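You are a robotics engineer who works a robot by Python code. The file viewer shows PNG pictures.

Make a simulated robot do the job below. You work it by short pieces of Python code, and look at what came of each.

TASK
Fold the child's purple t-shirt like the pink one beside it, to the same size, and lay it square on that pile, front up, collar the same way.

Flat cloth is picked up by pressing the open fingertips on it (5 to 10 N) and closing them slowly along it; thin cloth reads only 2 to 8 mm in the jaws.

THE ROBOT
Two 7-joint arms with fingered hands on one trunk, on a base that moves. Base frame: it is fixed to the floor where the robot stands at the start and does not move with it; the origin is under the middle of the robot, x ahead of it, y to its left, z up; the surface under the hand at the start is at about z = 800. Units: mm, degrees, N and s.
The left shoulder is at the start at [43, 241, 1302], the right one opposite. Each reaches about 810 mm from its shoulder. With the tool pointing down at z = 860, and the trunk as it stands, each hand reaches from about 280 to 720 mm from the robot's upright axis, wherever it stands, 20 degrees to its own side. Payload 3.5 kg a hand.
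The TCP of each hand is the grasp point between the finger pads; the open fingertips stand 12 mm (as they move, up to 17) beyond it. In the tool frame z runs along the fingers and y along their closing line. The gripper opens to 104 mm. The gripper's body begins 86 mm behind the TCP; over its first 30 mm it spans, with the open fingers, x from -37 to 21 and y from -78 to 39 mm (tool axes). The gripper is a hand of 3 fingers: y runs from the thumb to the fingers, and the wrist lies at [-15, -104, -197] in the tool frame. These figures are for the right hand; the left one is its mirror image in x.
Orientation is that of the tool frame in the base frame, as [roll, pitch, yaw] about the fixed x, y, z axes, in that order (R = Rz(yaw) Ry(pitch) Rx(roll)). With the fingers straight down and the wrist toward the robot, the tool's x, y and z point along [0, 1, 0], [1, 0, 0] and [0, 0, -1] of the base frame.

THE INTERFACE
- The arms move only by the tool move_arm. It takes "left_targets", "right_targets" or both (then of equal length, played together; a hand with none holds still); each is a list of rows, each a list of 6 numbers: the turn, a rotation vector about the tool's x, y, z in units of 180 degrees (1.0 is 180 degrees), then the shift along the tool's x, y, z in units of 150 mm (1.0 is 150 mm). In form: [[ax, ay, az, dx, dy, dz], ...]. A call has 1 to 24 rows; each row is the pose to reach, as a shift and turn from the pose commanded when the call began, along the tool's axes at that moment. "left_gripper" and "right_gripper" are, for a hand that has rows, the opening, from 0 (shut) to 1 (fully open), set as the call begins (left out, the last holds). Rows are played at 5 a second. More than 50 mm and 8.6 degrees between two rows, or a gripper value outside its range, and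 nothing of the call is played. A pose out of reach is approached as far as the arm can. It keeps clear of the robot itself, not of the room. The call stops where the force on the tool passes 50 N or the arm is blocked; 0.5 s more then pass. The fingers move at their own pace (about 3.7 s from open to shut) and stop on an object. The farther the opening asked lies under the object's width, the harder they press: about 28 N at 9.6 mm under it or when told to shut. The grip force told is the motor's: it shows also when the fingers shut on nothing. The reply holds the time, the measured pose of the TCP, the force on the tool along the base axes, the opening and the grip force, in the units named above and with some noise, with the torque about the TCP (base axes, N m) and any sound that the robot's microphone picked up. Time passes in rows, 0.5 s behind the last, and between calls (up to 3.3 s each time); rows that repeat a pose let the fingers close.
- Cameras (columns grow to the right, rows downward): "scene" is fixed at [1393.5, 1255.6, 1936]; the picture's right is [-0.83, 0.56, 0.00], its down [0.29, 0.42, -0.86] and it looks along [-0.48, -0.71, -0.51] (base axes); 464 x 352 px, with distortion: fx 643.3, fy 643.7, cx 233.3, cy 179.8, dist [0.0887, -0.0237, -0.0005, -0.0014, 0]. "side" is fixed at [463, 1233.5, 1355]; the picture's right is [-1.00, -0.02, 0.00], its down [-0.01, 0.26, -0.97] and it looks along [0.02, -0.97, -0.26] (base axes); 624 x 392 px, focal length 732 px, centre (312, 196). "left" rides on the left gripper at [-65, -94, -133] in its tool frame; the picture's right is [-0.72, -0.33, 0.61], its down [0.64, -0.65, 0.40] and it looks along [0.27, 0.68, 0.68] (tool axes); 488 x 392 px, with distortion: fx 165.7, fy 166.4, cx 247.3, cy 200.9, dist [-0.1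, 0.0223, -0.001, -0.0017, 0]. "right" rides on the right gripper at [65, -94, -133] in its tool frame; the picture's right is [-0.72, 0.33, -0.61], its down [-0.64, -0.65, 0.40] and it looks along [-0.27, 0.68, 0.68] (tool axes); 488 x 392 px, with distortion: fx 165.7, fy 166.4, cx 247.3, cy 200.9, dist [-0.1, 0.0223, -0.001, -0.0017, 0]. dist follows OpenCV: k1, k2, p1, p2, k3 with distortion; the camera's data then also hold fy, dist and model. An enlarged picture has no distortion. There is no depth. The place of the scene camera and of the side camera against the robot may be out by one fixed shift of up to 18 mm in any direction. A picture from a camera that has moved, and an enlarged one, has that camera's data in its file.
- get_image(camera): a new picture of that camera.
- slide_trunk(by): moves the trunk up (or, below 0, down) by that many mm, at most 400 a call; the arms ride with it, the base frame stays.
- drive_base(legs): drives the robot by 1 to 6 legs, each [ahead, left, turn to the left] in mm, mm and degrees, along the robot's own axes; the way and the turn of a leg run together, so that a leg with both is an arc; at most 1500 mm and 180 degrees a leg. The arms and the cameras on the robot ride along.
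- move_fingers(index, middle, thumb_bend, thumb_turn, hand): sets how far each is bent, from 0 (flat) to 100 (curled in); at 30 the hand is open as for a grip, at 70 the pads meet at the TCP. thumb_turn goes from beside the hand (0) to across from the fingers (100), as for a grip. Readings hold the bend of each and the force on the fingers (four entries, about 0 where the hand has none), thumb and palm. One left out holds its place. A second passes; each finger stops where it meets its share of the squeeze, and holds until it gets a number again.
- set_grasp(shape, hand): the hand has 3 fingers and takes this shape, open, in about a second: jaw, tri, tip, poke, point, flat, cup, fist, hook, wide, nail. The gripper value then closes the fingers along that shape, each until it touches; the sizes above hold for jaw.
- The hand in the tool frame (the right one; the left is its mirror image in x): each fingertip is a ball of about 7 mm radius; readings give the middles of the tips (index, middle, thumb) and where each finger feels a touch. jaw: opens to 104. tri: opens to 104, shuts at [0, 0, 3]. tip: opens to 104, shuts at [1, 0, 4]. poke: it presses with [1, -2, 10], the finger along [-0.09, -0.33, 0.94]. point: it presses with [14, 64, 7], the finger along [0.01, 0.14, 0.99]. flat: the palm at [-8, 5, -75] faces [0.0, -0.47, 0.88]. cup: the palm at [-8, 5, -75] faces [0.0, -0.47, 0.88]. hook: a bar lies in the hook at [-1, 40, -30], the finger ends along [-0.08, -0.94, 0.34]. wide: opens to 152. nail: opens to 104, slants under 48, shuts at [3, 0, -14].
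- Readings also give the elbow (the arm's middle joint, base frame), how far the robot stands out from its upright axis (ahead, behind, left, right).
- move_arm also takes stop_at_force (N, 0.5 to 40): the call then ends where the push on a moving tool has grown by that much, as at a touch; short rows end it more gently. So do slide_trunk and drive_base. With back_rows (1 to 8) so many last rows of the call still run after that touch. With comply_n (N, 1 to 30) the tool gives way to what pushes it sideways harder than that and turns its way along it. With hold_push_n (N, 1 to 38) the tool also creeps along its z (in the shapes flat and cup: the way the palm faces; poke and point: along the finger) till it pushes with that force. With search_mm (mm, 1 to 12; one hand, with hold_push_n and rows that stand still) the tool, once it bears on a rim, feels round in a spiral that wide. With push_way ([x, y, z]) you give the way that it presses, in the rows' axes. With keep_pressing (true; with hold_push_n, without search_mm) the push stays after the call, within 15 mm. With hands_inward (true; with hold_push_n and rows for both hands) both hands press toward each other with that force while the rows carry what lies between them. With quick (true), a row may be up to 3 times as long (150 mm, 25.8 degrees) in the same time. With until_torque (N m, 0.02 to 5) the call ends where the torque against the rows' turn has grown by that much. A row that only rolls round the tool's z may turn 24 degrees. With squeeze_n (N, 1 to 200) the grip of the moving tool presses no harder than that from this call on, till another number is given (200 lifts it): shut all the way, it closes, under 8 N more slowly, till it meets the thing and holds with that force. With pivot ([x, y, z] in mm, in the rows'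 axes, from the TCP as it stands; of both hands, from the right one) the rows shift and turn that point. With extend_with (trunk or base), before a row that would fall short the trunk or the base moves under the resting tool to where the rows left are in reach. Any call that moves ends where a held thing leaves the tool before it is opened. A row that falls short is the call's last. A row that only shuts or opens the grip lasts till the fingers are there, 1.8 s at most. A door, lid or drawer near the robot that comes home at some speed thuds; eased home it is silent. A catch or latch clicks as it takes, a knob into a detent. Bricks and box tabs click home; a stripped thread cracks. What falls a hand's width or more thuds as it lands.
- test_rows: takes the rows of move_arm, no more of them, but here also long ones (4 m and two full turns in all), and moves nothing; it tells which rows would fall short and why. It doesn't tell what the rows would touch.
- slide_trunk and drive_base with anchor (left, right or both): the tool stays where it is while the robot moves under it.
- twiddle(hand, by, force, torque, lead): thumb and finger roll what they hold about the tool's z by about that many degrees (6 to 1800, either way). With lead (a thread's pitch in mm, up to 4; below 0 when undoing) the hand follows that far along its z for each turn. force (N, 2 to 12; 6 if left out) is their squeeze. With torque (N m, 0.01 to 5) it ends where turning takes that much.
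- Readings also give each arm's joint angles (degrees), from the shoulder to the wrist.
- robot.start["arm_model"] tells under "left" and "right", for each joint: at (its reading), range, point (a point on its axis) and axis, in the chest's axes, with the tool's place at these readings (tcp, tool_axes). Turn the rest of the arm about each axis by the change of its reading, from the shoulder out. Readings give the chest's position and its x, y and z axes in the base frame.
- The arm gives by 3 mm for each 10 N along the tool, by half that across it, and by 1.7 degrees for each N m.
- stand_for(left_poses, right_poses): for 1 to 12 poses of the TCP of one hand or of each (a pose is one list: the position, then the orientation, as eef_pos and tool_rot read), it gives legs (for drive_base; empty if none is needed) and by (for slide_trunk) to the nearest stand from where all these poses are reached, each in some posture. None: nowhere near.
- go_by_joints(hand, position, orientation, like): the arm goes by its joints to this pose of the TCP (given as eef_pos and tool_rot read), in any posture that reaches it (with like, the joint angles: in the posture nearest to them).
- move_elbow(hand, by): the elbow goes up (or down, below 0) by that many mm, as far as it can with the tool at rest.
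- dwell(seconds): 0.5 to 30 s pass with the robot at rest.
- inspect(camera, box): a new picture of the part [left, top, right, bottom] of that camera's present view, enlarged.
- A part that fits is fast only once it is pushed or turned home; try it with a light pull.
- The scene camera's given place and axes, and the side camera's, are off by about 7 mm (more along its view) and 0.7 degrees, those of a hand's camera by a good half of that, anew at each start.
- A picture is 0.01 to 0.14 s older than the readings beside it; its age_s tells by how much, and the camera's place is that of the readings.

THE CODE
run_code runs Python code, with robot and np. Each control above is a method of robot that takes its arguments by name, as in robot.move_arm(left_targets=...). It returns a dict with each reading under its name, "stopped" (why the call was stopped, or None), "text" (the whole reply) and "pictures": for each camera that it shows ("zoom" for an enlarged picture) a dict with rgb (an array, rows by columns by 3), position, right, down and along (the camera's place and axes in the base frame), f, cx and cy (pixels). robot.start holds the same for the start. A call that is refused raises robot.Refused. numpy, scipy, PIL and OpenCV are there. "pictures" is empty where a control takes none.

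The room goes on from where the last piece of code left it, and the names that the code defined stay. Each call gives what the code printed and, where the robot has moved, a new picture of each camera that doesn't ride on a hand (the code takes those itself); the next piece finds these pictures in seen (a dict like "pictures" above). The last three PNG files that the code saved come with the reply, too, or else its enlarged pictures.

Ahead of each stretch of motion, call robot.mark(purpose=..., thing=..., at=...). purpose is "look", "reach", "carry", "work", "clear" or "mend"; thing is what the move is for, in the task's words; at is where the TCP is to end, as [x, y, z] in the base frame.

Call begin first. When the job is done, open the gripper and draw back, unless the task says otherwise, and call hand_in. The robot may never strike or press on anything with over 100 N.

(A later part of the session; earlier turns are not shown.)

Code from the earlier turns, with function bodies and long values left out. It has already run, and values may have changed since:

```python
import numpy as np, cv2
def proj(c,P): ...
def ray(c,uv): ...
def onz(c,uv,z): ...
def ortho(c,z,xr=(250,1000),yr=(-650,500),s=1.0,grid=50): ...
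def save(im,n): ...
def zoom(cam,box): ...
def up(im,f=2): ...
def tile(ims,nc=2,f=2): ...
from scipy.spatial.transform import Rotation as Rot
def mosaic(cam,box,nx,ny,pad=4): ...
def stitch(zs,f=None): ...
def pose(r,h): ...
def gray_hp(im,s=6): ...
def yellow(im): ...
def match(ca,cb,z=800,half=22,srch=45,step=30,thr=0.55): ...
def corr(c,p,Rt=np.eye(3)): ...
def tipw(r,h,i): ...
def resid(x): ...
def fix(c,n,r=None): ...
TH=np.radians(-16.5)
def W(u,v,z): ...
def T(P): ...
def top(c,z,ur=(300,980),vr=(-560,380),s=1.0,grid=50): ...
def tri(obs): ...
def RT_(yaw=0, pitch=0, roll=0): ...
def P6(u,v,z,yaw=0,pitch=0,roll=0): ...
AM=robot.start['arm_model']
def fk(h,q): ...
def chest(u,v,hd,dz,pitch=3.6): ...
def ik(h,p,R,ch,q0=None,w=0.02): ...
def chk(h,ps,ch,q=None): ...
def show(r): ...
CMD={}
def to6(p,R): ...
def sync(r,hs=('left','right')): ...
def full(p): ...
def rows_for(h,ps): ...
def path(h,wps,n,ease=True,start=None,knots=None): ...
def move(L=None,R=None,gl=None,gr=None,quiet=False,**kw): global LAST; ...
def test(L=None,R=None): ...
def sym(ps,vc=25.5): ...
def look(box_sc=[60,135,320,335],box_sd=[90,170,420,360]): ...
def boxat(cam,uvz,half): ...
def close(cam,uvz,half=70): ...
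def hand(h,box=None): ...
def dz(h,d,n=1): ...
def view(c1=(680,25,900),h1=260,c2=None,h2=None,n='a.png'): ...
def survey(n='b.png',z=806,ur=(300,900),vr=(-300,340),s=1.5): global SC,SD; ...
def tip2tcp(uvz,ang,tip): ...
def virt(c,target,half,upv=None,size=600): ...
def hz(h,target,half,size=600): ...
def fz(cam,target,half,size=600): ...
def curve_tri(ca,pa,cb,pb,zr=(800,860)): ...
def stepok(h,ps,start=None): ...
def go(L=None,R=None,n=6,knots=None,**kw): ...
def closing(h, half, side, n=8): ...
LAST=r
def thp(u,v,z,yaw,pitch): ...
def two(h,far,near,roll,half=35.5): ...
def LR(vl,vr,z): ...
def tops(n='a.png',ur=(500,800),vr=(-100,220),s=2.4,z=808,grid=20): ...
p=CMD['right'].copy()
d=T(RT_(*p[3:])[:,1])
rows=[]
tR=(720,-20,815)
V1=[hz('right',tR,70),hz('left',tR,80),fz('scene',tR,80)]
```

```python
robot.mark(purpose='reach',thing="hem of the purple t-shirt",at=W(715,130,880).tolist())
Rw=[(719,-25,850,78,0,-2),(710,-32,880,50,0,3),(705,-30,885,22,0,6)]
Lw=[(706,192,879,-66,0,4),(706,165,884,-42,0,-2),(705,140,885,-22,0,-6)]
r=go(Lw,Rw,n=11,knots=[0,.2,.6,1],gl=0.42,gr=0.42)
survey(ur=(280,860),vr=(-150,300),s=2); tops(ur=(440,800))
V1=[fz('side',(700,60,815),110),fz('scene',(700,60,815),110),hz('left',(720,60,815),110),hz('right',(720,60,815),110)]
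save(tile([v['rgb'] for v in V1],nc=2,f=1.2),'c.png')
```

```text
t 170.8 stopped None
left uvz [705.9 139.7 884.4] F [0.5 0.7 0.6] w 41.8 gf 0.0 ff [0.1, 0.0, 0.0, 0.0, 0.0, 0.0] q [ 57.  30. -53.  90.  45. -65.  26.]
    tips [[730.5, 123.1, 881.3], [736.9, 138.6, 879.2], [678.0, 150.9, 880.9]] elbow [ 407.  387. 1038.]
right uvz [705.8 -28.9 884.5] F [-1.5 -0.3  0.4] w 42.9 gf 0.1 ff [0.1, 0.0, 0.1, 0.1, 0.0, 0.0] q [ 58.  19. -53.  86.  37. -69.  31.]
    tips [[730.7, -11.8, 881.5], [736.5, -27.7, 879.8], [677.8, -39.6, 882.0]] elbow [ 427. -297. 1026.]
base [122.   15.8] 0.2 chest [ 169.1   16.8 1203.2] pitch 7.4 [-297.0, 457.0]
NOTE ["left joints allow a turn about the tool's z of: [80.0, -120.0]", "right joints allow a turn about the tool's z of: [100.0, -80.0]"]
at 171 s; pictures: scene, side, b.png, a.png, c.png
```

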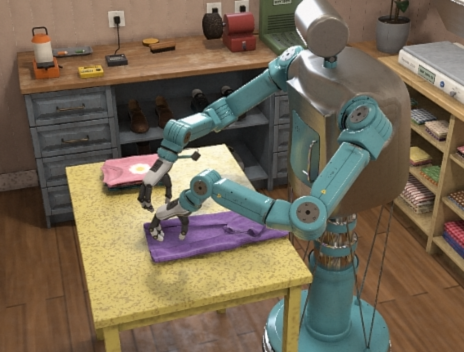

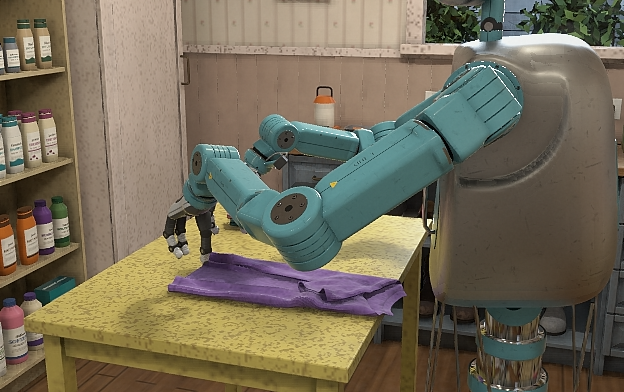

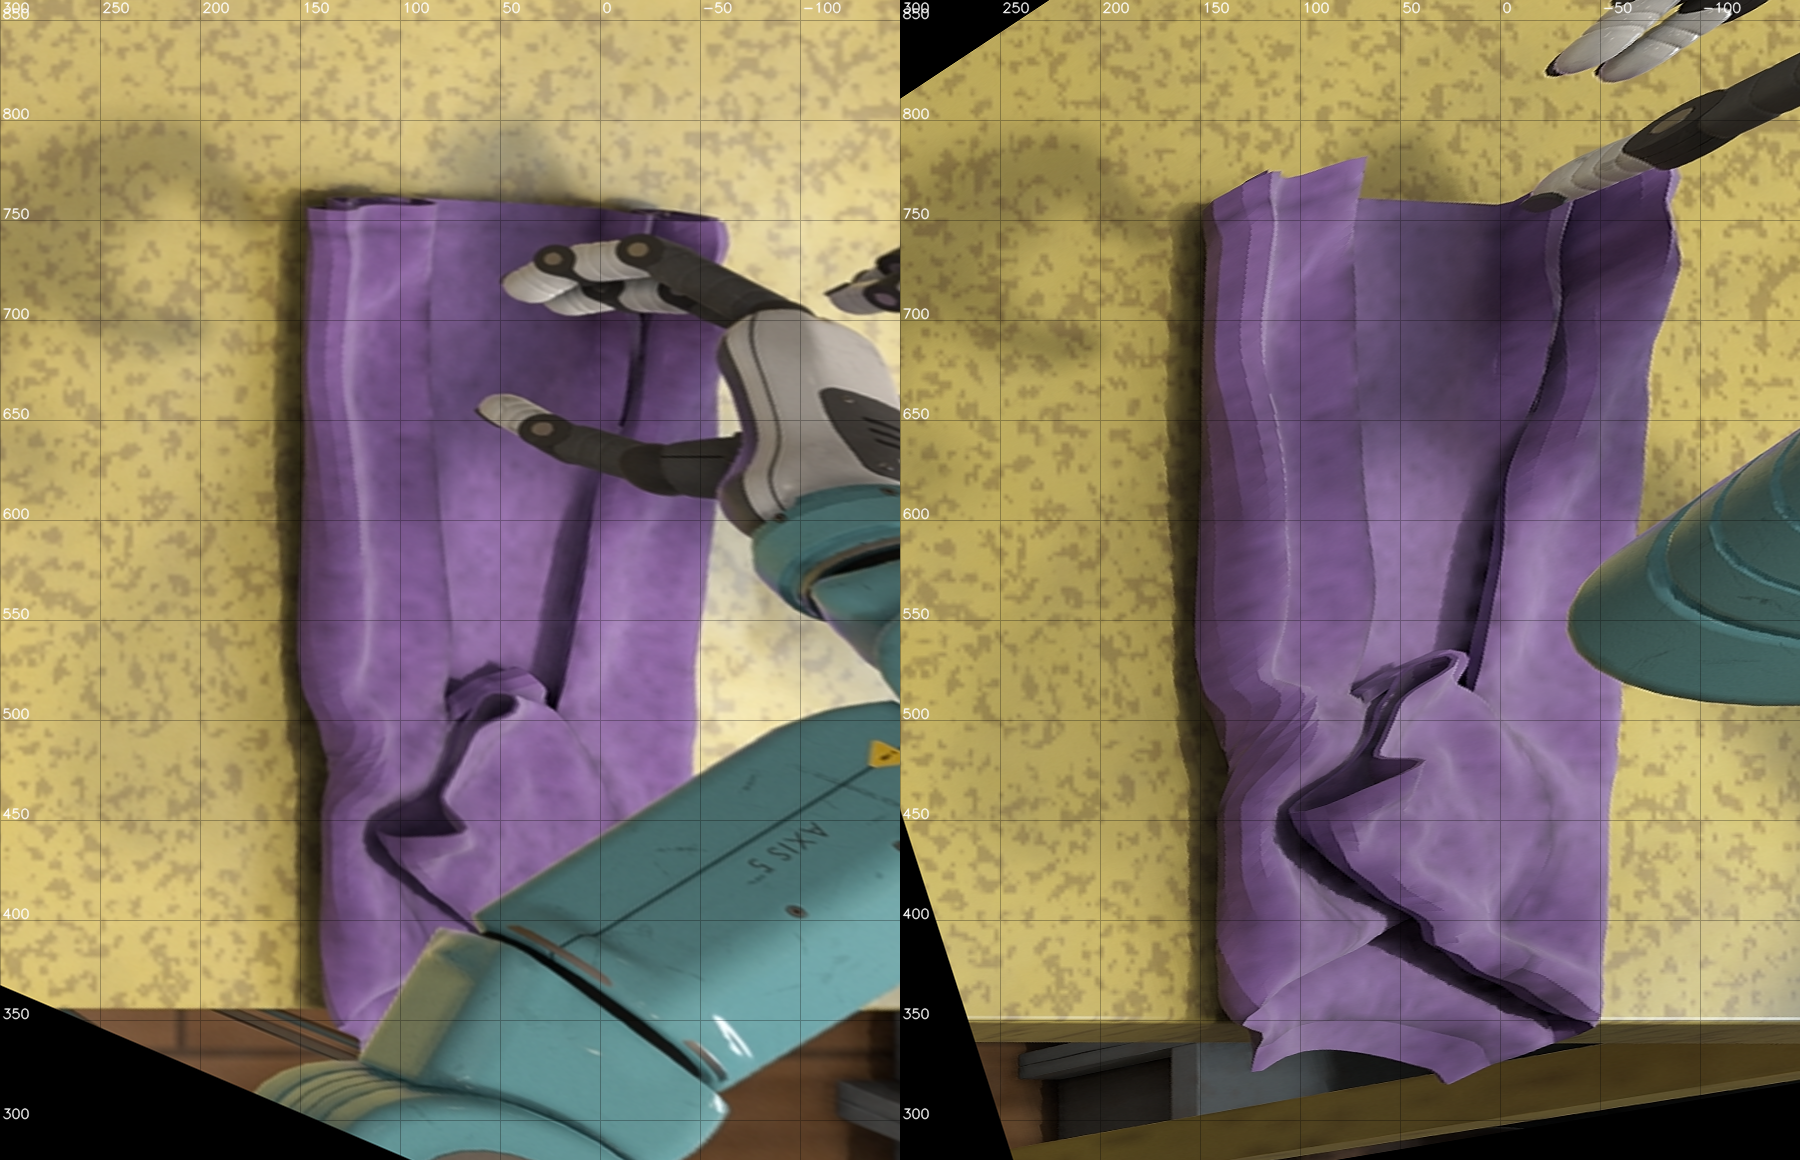

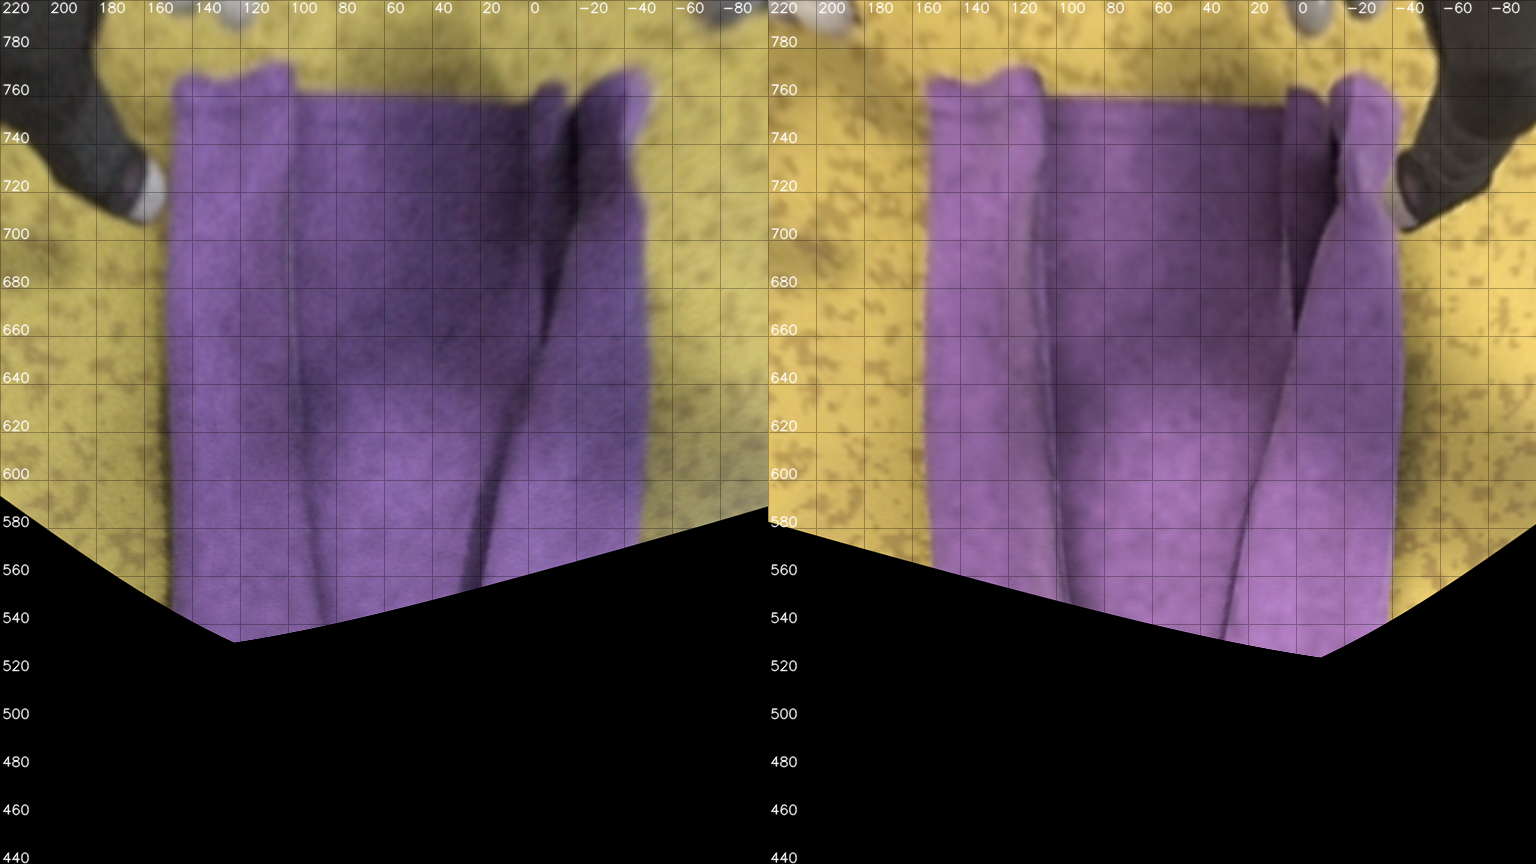

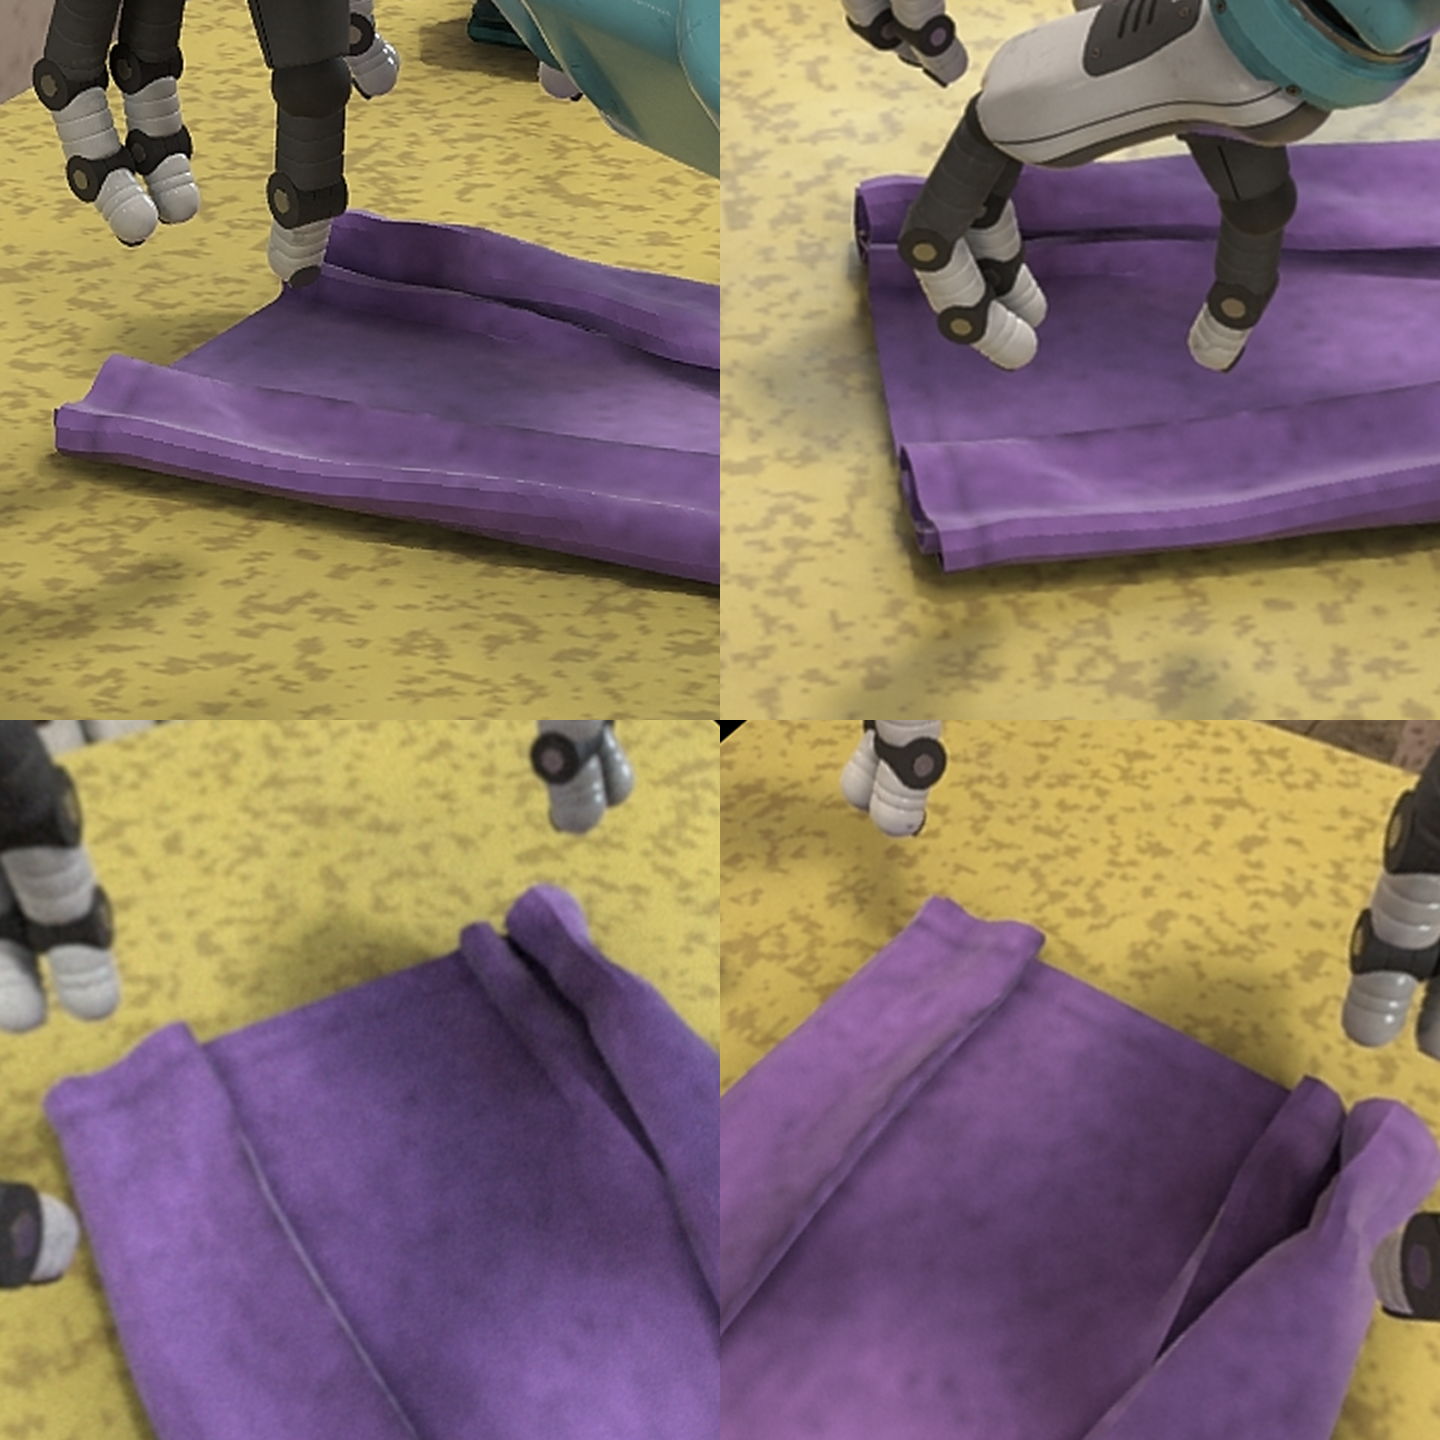

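```python
survey('b.png',z=808,ur=(300,900),vr=(-200,300),s=1.6)
tops('a.png',ur=(600,820),vr=(-100,200),s=2.4,z=812)
save(tile([hand('left')['rgb'],hand('right')['rgb']],f=2),'c.png')
show(LAST)
```

```text
t 170.8 stopped None
left uvz [705.9 139.7 884.4] F [0.5 0.7 0.6] w 41.8 gf 0.0 ff [0.1, 0.0, 0.0, 0.0, 0.0, 0.0] q [ 57.  30. -53.  90.  45. -65.  26.]
    tips [[730.5, 123.1, 881.3], [736.9, 138.6, 879.2], [678.0, 150.9, 880.9]] elbow [ 407.  387. 1038.]
right uvz [705.8 -28.9 884.5] F [-1.5 -0.3  0.4] w 42.9 gf 0.1 ff [0.1, 0.0, 0.1, 0.1, 0.0, 0.0] q [ 58.  19. -53.  86.  37. -69.  31.]
    tips [[730.7, -11.8, 881.5], [736.5, -27.7, 879.8], [677.8, -39.6, 882.0]] elbow [ 427. -297. 1026.]
base [122.   15.8] 0.2 chest [ 169.1   16.8 1203.2] pitch 7.4 [-297.0, 457.0]
at 171 s; pictures: b.png, a.png, c.png
```

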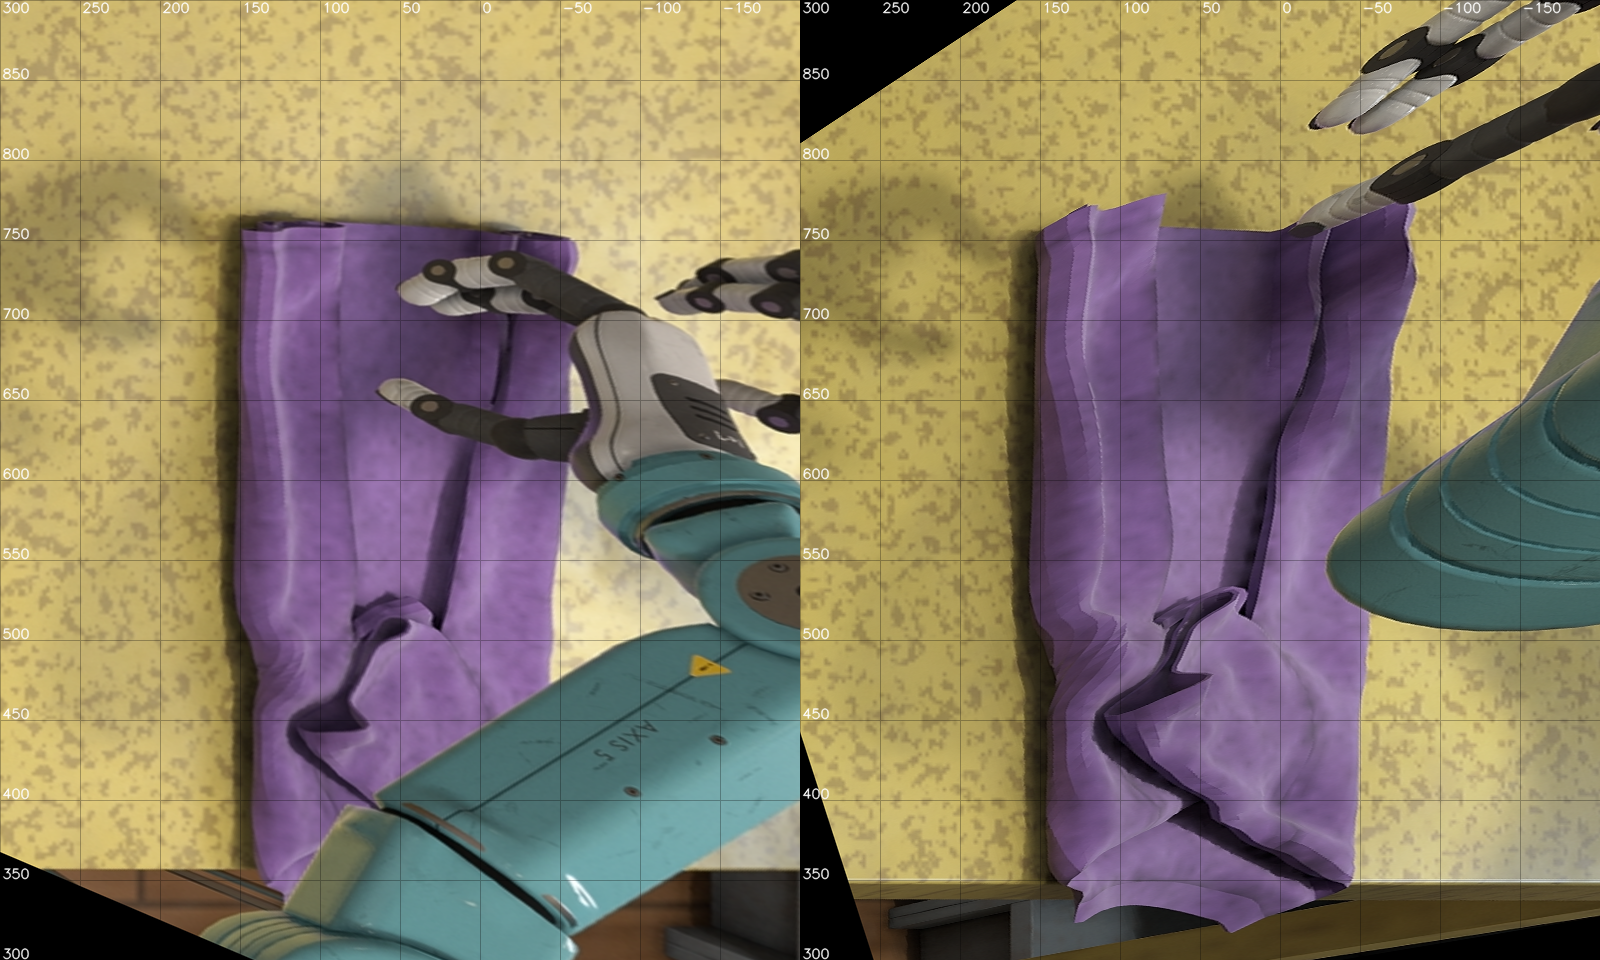

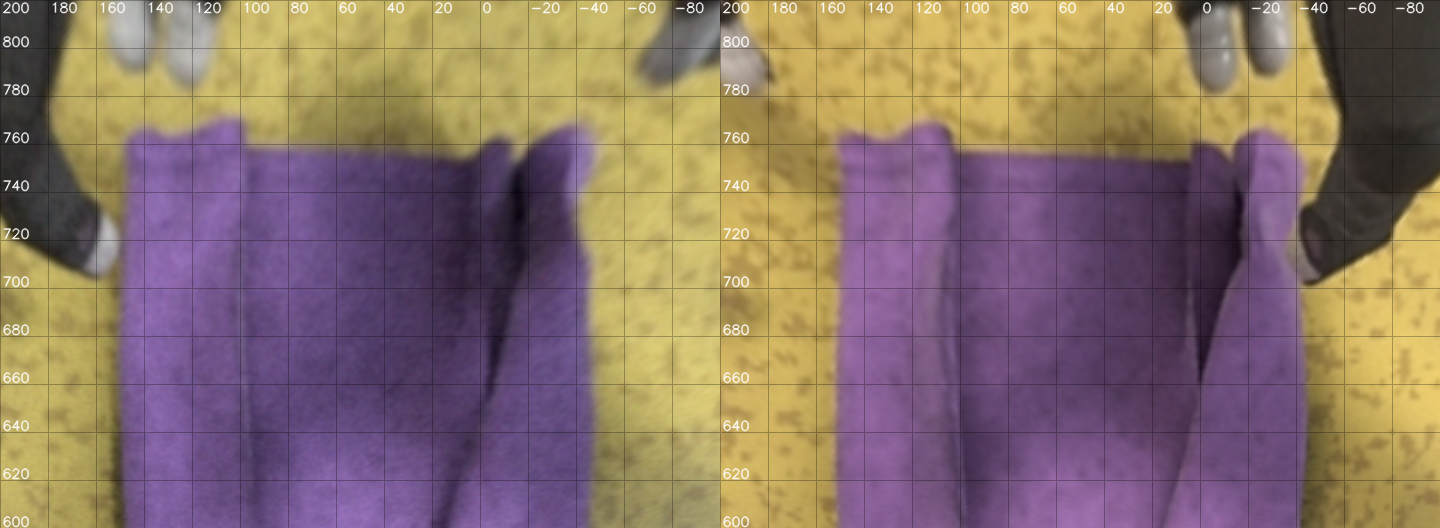

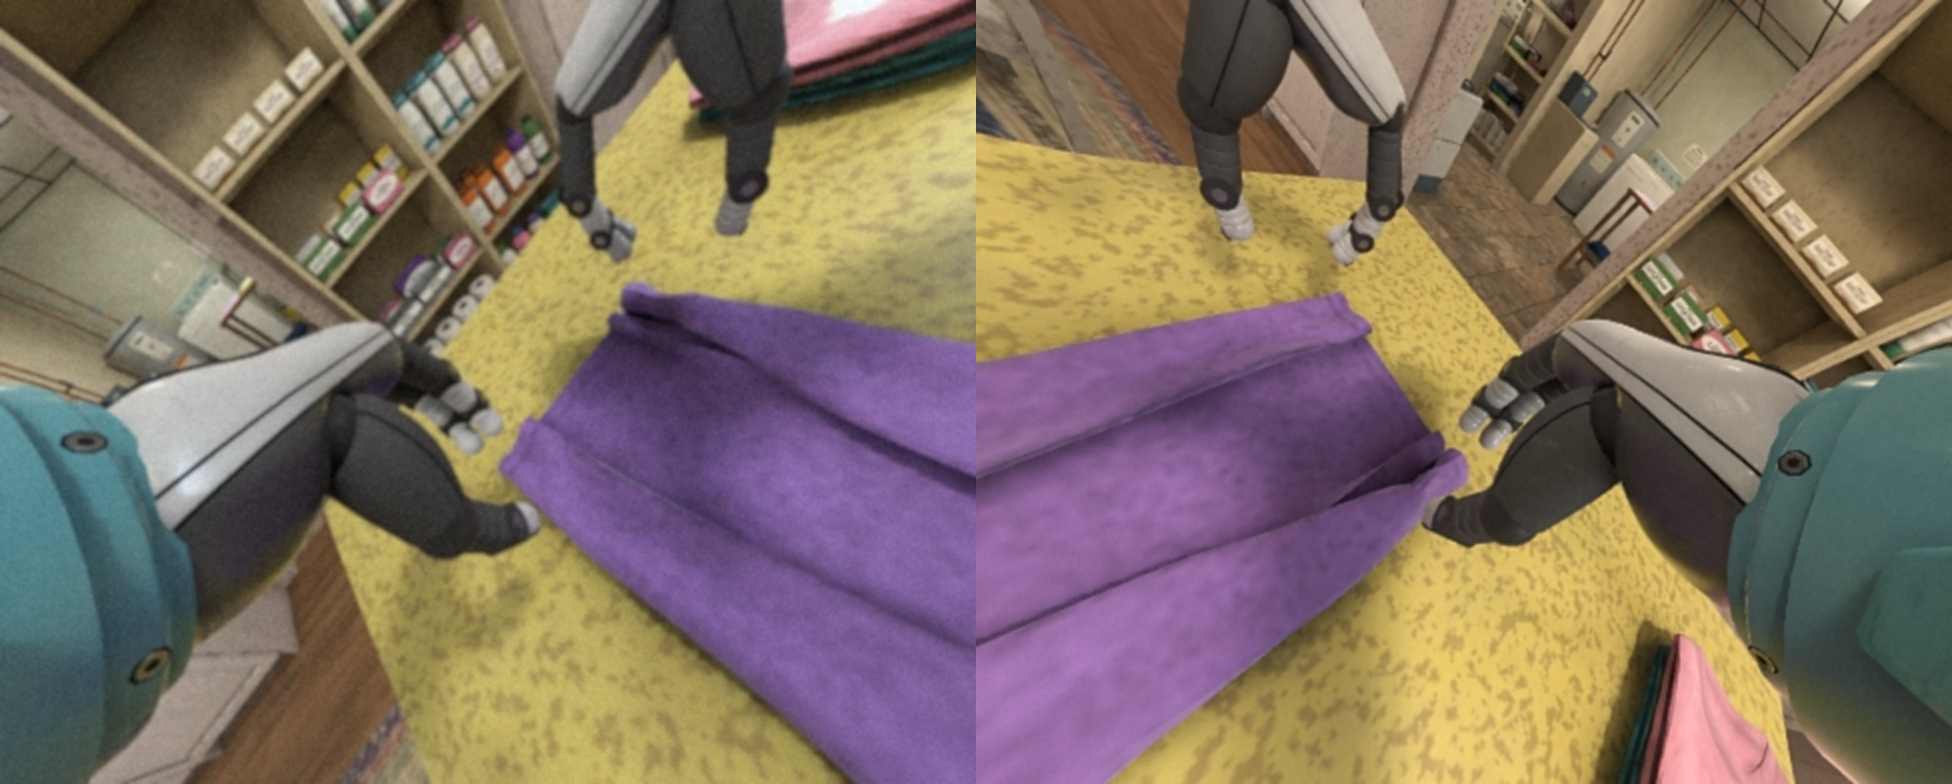

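```python
print(AM['left']['range'])
def chest2(u,v,d,hd=0):
    # d: trunk offset from start
    fw=19.5-0.275*min(d,0) ; pt=3.6-0.038*min(d,0)
    Rz=Rot.from_euler('z',np.degrees(TH)+hd,degrees=True).as_matrix()
    return W(u,v,0)+Rz@np.array([fw,0,1303.2+d]),Rz@Rot.from_euler('y',pt,degrees=True).as_matrix()
qL=np.array(LAST['left_joint angles']); qR=np.array(LAST['right_joint angles'])
for bu in(-60,-120,-180):
    print('base',bu)
    ch=chest2(bu,16,-100)
    ps=[(460,122,915,-14,10,-4),(400,122,850,-14,25,-4),(470,122,825,-14,0,-4),(360,122,835,-14,0,-4),(300,122,800,-10,55,0),(345,122,805,-10,55,0),(380,122,1080,-10,30,0)]
    chk('left',ps,ch,qL)
    chk('right',sym(ps,51),ch,qR)
```

```text
[[-66.0, 170.0], [-23.0, 147.0], [-147.0, 147.0], [2.0, 144.0], [-164.0, 164.0], [-115.0, 115.0], [-172.0, 172.0]]
base -60
left (460, 122, 915, -14, 10, -4) err 0 [ 46.  34. -50. 117.  23. -75.  47.] elbow [ 186.  406. 1007.] wrist [ 334.  183. 1090.]
left (400, 122, 850, -14, 25, -4) err 0 [ 21.  39. -52. 125. -12. -56.  59.] elbow [ 84. 428. 963.] wrist [235. 193. 983.]
left (470, 122, 825, -14, 0, -4) err 0 [ 43.  27. -51. 100.  25. -70.  39.] elbow [183. 375. 985.] wrist [ 376.  175. 1021.]
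left (360, 122, 835, -14, 0, -4) err 0 [ 31.  35. -52. 125.  17. -80.  49.] elbow [127. 411. 970.] wrist [ 266.  175. 1031.]
left (300, 122, 800, -10, 55, 0) err 0 [ 21.  39. -92. 108. -84. -78. 112.] elbow [ 64. 424. 955.] wrist [ 85. 175. 828.]
left (345, 122, 805, -10, 55, 0) err 0 [ 25.  38. -89. 106. -79. -74. 113.] elbow [ 85. 421. 959.] wrist [130. 175. 833.]
left (380, 122, 1080, -10, 30, 0) err 21 [  65.   32.  -55.  144.   18. -107.   62.] elbow [ 243.  395. 1071.] wrist [ 218.  155. 1213.]
right (460, -20, 915, np.float64(14.0), np.float64(10.0), np.float64(4.0)) err 0 [ 48.  21. -54. 112.  16. -80.  49.] elbow [ 209. -312.  993.] wrist [ 334.  -81. 1090.]
right (400, -20, 850, np.float64(14.0), np.float64(25.0), np.float64(4.0)) err 0 [ 28.  28. -62. 120. -17. -64.  62.] elbow [ 120. -343.  946.] wrist [235. -91. 983.]
right (470, -20, 825, np.float64(14.0), np.float64(0.0), np.float64(4.0)) err 0 [ 46.  17. -55.  94.  19. -73.  44.] elbow [ 203. -290.  980.] wrist [ 376.  -73. 1021.]
right (360, -20, 835, np.float64(14.0), np.float64(0.0), np.float64(4.0)) err 0 [ 35.  23. -59. 119.  10. -85.  53.] elbow [ 155. -318.  953.] wrist [ 266.  -73. 1031.]
right (300, -20, 800, np.float64(10.0), np.float64(55.0), np.float64(-0.0)) err 0 [  28.   26. -101.  102.  -77.  -86.  107.] elbow [ 100. -332.  933.] wrist [ 85. -73. 828.]
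right (345, -20, 805, np.float64(10.0), np.float64(55.0), np.float64(-0.0)) err 0 [ 32.  26. -98. 100. -73. -82. 108.] elbow [ 121. -331.  941.] wrist [130. -73. 833.]
right (380, -20, 1080, np.float64(10.0), np.float64(30.0), np.float64(-0.0)) err 0 [  61.   17.  -61.  142.    2. -112.   59.] elbow [ 254. -290. 1039.] wrist [ 196.  -68. 1199.]
base -120
left (460, 122, 915, -14, 10, -4) err 0 [ 53.  29. -51. 102.  27. -69.  41.] elbow [ 154.  386. 1021.] wrist [ 334.  183. 1090.]
left (400, 122, 850, -14, 25, -4) err 0 [ 28.  34. -49. 114.  -4. -51.  53.] elbow [ 56. 407. 961.] wrist [235. 193. 983.]
left (470, 122, 825, -14, 0, -4) err 0 [ 49.  21. -48.  83.  29. -65.  31.] elbow [153. 344. 997.] wrist [ 376.  175. 1021.]
left (360, 122, 835, -14, 0, -4) err 0 [ 36.  30. -48. 113.  21. -76.  42.] elbow [ 95. 389. 972.] wrist [ 266.  175. 1031.]
left (300, 122, 800, -10, 55, 0) err 0 [ 22.  37. -83. 103. -80. -69. 113.] elbow [ 16. 416. 953.] wrist [ 85. 175. 828.]
left (345, 122, 805, -10, 55, 0) err 0 [ 27.  36. -81. 100. -76. -64. 114.] elbow [ 38. 410. 956.] wrist [130. 175. 833.]
left (380, 122, 1080, -10, 30, 0) err 0 [ 69.  40. -61. 138.  17. -91.  66.] elbow [ 173.  429. 1096.] wrist [ 196.  170. 1199.]
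right (460, -20, 915, np.float64(14.0), np.float64(10.0), np.float64(4.0)) err 0 [ 54.  18. -53.  97.  20. -73.  44.] elbow [ 173. -296. 1012.] wrist [ 334.  -81. 1090.]
right (400, -20, 850, np.float64(14.0), np.float64(25.0), np.float64(4.0)) err 0 [ 33.  24. -57. 109. -11. -57.  57.] elbow [  84. -325.  950.] wrist [235. -91. 983.]
right (470, -20, 825, np.float64(14.0), np.float64(0.0), np.float64(4.0)) err 0 [ 51.  11. -52.  77.  22. -66.  35.] elbow [ 169. -260.  997.] wrist [ 376.  -73. 1021.]
right (360, -20, 835, np.float64(14.0), np.float64(0.0), np.float64(4.0)) err 0 [ 40.  19. -54. 107.  15. -80.  46.] elbow [ 117. -300.  962.] wrist [ 266.  -73. 1031.]
right (300, -20, 800, np.float64(10.0), np.float64(55.0), np.float64(-0.0)) err 0 [ 30.  26. -92.  98. -74. -77. 109.] elbow [  53. -329.  937.] wrist [ 85. -73. 828.]
right (345, -20, 805, np.float64(10.0), np.float64(55.0), np.float64(-0.0)) err 0 [ 34.  25. -90.  94. -70. -72. 110.] elbow [  74. -324.  944.] wrist [130. -73. 833.]
right (380, -20, 1080, np.float64(10.0), np.float64(30.0), np.float64(-0.0)) err 0 [  66.   21.  -60.  131.    8. -100.   61.] elbow [ 201. -312. 1062.] wrist [ 196.  -68. 1199.]
base -180
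left (460, 122, 915, -14, 10, -4) err 0 [ 59.  24. -52.  85.  31. -62.  34.] elbow [ 122.  359. 1039.] wrist [ 334.  183. 1090.]
left (400, 122, 850, -14, 25, -4) err 0 [ 34.  28. -47. 101.   3. -46.  46.] elbow [ 29. 382. 965.] wrist [235. 193. 983.]
left (470, 122, 825, -14, 0, -4) err 0 [ 56.  12. -45.  62.  32. -58.  20.] elbow [ 126.  302. 1020.] wrist [ 376.  175. 1021.]
left (360, 122, 835, -14, 0, -4) err 0 [ 41.  24. -45.  98.  24. -72.  34.] elbow [ 62. 360. 976.] wrist [ 266.  175. 1031.]
left (300, 122, 800, -10, 55, 0) err 0 [ 25.  34. -76.  96. -78. -60. 115.] elbow [-26. 402. 950.] wrist [ 85. 175. 828.]
left (345, 122, 805, -10, 55, 0) err 0 [ 30.  32. -74.  91. -75. -56. 117.] elbow [ -2. 391. 953.] wrist [130. 175. 833.]
left (380, 122, 1080, -10, 30, 0) err 0 [ 72.  38. -62. 125.  19. -81.  63.] elbow [ 122.  423. 1105.] wrist [ 196.  170. 1199.]
right (460, -20, 915, np.float64(14.0), np.float64(10.0), np.float64(4.0)) err 0 [ 61.  13. -53.  80.  24. -64.  38.] elbow [ 137. -272. 1036.] wrist [ 334.  -81. 1090.]
right (400, -20, 850, np.float64(14.0), np.float64(25.0), np.float64(4.0)) err 0 [ 38.  19. -53.  96.  -5. -51.  51.] elbow [  52. -301.  958.] wrist [235. -91. 983.]
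right (470, -20, 825, np.float64(14.0), np.float64(0.0), np.float64(4.0)) err 0 [ 59.   3. -47.  54.  25. -58.  25.] elbow [ 136. -217. 1028.] wrist [ 376.  -73. 1021.]
right (360, -20, 835, np.float64(14.0), np.float64(0.0), np.float64(4.0)) err 0 [ 44.  13. -48.  93.  17. -75.  37.] elbow [  79. -273.  971.] wrist [ 266.  -73. 1031.]
right (300, -20, 800, np.float64(10.0), np.float64(55.0), np.float64(-0.0)) err 0 [ 31.  23. -84.  91. -73. -67. 110.] elbow [   5. -318.  938.] wrist [ 85. -73. 828.]
right (345, -20, 805, np.float64(10.0), np.float64(55.0), np.float64(-0.0)) err 0 [ 35.  21. -82.  85. -70. -62. 112.] elbow [  27. -308.  945.] wrist [130. -73. 833.]
right (380, -20, 1080, np.float64(10.0), np.float64(30.0), np.float64(-0.0)) err 0 [ 72.  23. -63. 118.  12. -88.  62.] elbow [ 151. -321. 1089.] wrist [ 196.  -68. 1199.]
at 171 s; pictures: none, as the robot has not moved
```

```python
PL=(722,123,822,-14,0,-4); PR=(717,-21,822,14,0,4)
test([(720,130,850,-16,0,-4),PL],[(715,-28,850,16,0,4),PR])
robot.mark(purpose='reach',thing="hem corners of the purple t-shirt",at=W(722,123,815).tolist())
r=go([(720,129,848,-16,0,-4),PL],[(715,-29,848,16,0,4),PR],n=6,quiet=True)
r=move(dz('left',-4,3),dz('right',-4,3),hold_push_n=6)
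tops('a.png',ur=(600,820),vr=(-100,200),s=2.4,z=812)
save(tile([hz('left',(725,60,812),130,700)['rgb'],hz('right',(725,40,812),130,700)['rgb']],f=1),'c.png')
```

```text
every row is in reach
left fingertips at the last pose, as now bent (base frame): [[750.0, -107.0, 817.0], [759.0, -92.0, 816.0], [702.0, -72.0, 818.0]]
right fingertips at the last pose, as now bent (base frame): [[712.0, -218.0, 818.0], [711.0, -235.0, 817.0], [653.0, -222.0, 818.0]]
NOTE ["left joints allow a turn about the tool's z of: [70.0, -90.0]", "right joints allow a turn about the tool's z of: [80.0, -70.0]"]
t 173.5 stopped None
left uvz [722.9 123.1 815.9] F [-0.9  1.1  3.4] w 43.1 gf 0.0 ff [0.0, 0.0, 0.0, 0.0, 0.0, 0.0] q [ 54.  22. -56.  78.  32. -59.  34.]
    tips [[749.6, 110.1, 812.6], [753.9, 126.4, 811.1], [693.8, 130.4, 812.4]] elbow [ 407.  348. 1013.]
right uvz [717.8 -19.2 817.5] F [-1.2 -1.3  4. ] w 43.3 gf 0.0 ff [0.1, 0.0, 0.1, 0.0, 0.2, 0.0] q [ 54.  13. -57.  75.  25. -62.  39.]
    tips [[744.9, -5.7, 814.4], [748.5, -22.4, 813.3], [688.7, -26.0, 814.9]] elbow [ 419. -267. 1007.]
base [122.   15.8] 0.2 chest [ 168.6   16.9 1203.5] pitch 7.4 [-297.0, 457.0]
NOTE ["left joints allow a turn about the tool's z of: [70.0, -90.0]", "right joints allow a turn about the tool's z of: [80.0, -70.0]"]
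at 174 s; pictures: scene, side, a.png, c.png
```

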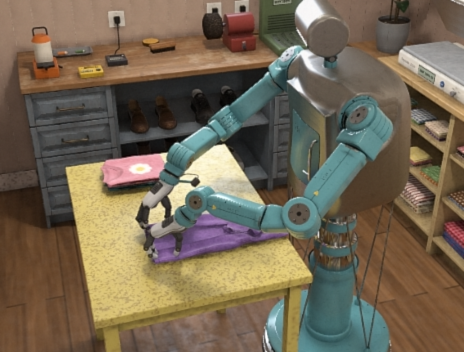

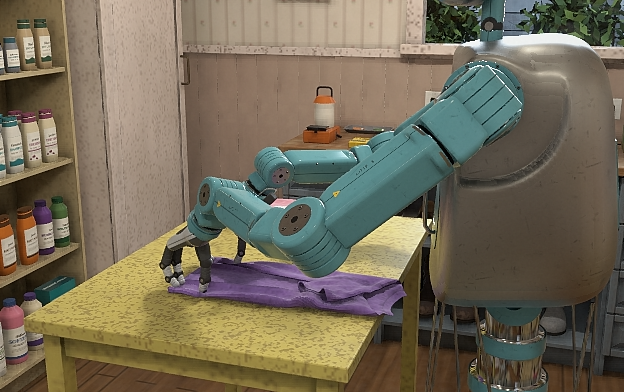

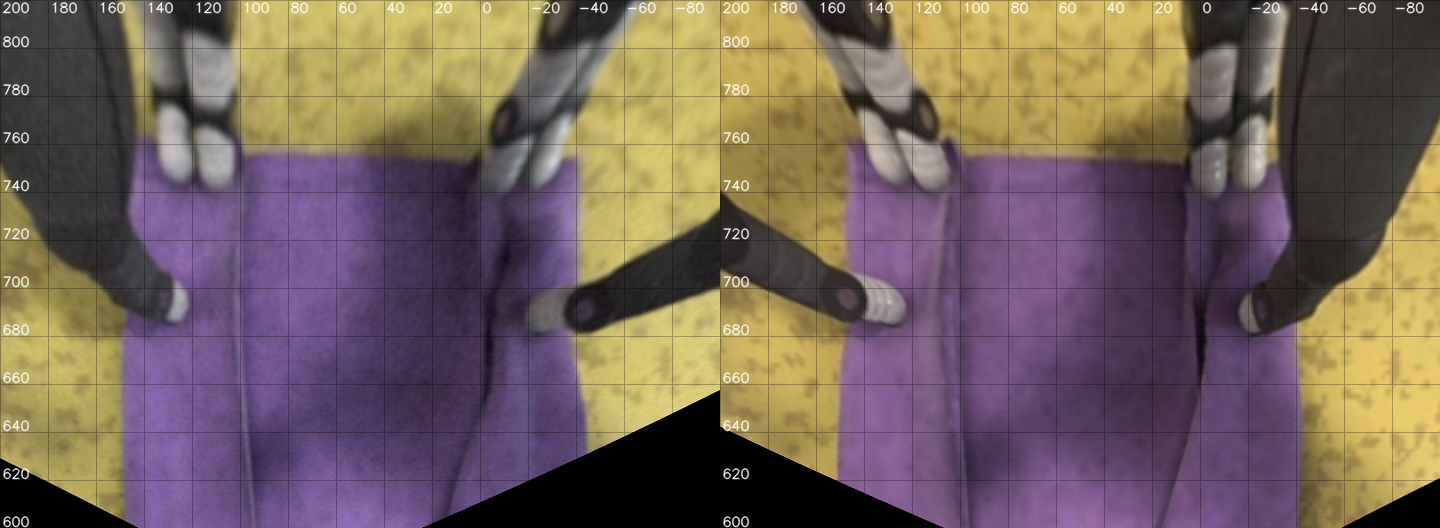

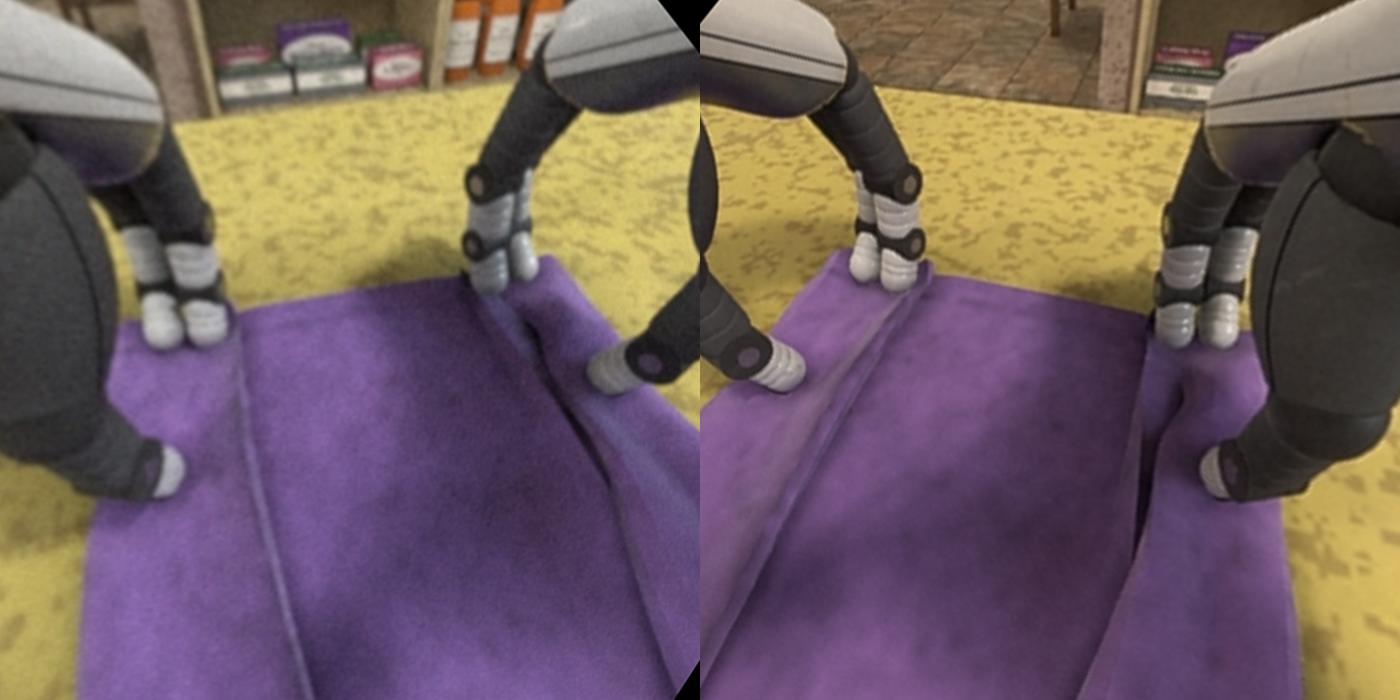

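```python
robot.mark(purpose='work',thing="pinch the hem corners of the purple t-shirt",at=W(722,123,813).tolist())
r=move(dz('left',-1.5,2),dz('right',-1.5,2),hold_push_n=7)
r=move(dz('left',0,9),dz('right',0,9),gl=0,gr=0,hold_push_n=7)
tops('a.png',ur=(600,820),vr=(-100,200),s=2.4,z=812)
save(tile([hz('left',(725,60,812),130,700)['rgb'],hz('right',(725,40,812),130,700)['rgb']],f=1),'c.png')
survey('b.png',z=808,ur=(300,900),vr=(-200,300),s=1.6)
```

```text
t 174.6 stopped None
left uvz [722.8 122.6 815.3] F [-0.6  0.8  6.9] w 44.0 gf 0.0 ff [0.0, 0.0, 0.0, 0.0, 0.0, 0.0] q [ 54.  22. -56.  78.  32. -59.  34.]
    tips [[749.5, 109.7, 812.1], [752.6, 126.4, 810.8], [693.8, 129.9, 811.7]] elbow [ 406.  348. 1012.]
right uvz [717.7 -19.8 816.8] F [-1.3 -1.4  6.1] w 42.9 gf 0.0 ff [0.0, 0.0, 0.1, 0.0, 0.0, 0.1] q [ 54.  13. -57.  75.  25. -62.  39.]
    tips [[744.7, -6.2, 813.8], [748.3, -21.5, 811.8], [688.6, -26.6, 814.1]] elbow [ 419. -267. 1007.]
base [122.   15.8] 0.2 chest [ 167.9   16.8 1203.6] pitch 7.4 [-297.0, 457.0]
NOTE ["left joints allow a turn about the tool's z of: [70.0, -90.0]", "right joints allow a turn about the tool's z of: [80.0, -70.0]"]
t 178.8 stopped None
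left uvz [722.  122.8 815.7] F [-0.4  0.6  5.9] w 0.0 gf 27.5 ff [0.0, 0.1, 0.0, 0.0, 0.1, 0.1] q [ 54.  22. -56.  78.  32. -59.  34.]
    tips [[721.1, 116.9, 811.8], [726.6, 130.7, 810.9], [707.1, 126.1, 812.5]] elbow [ 406.  348. 1012.]
right uvz [717.4 -19.3 816.6] F [-3.7 -0.2  7.4] w 0.0 gf 28.0 ff [0.0, 0.1, 0.0, 0.0, 0.0, 0.0] q [ 54.  13. -57.  75.  25. -62.  39.]
    tips [[720.5, -11.3, 812.5], [726.1, -27.5, 813.0], [706.6, -20.7, 812.4]] elbow [ 419. -266. 1007.]
base [122.   15.8] 0.2 chest [ 167.9   16.9 1203.5] pitch 7.4 [-297.0, 457.0]
NOTE ["left joints allow a turn about the tool's z of: [70.0, -90.0]", "right joints allow a turn about the tool's z of: [80.0, -70.0]"]
at 179 s; pictures: scene, side, a.png, c.png, b.png
```

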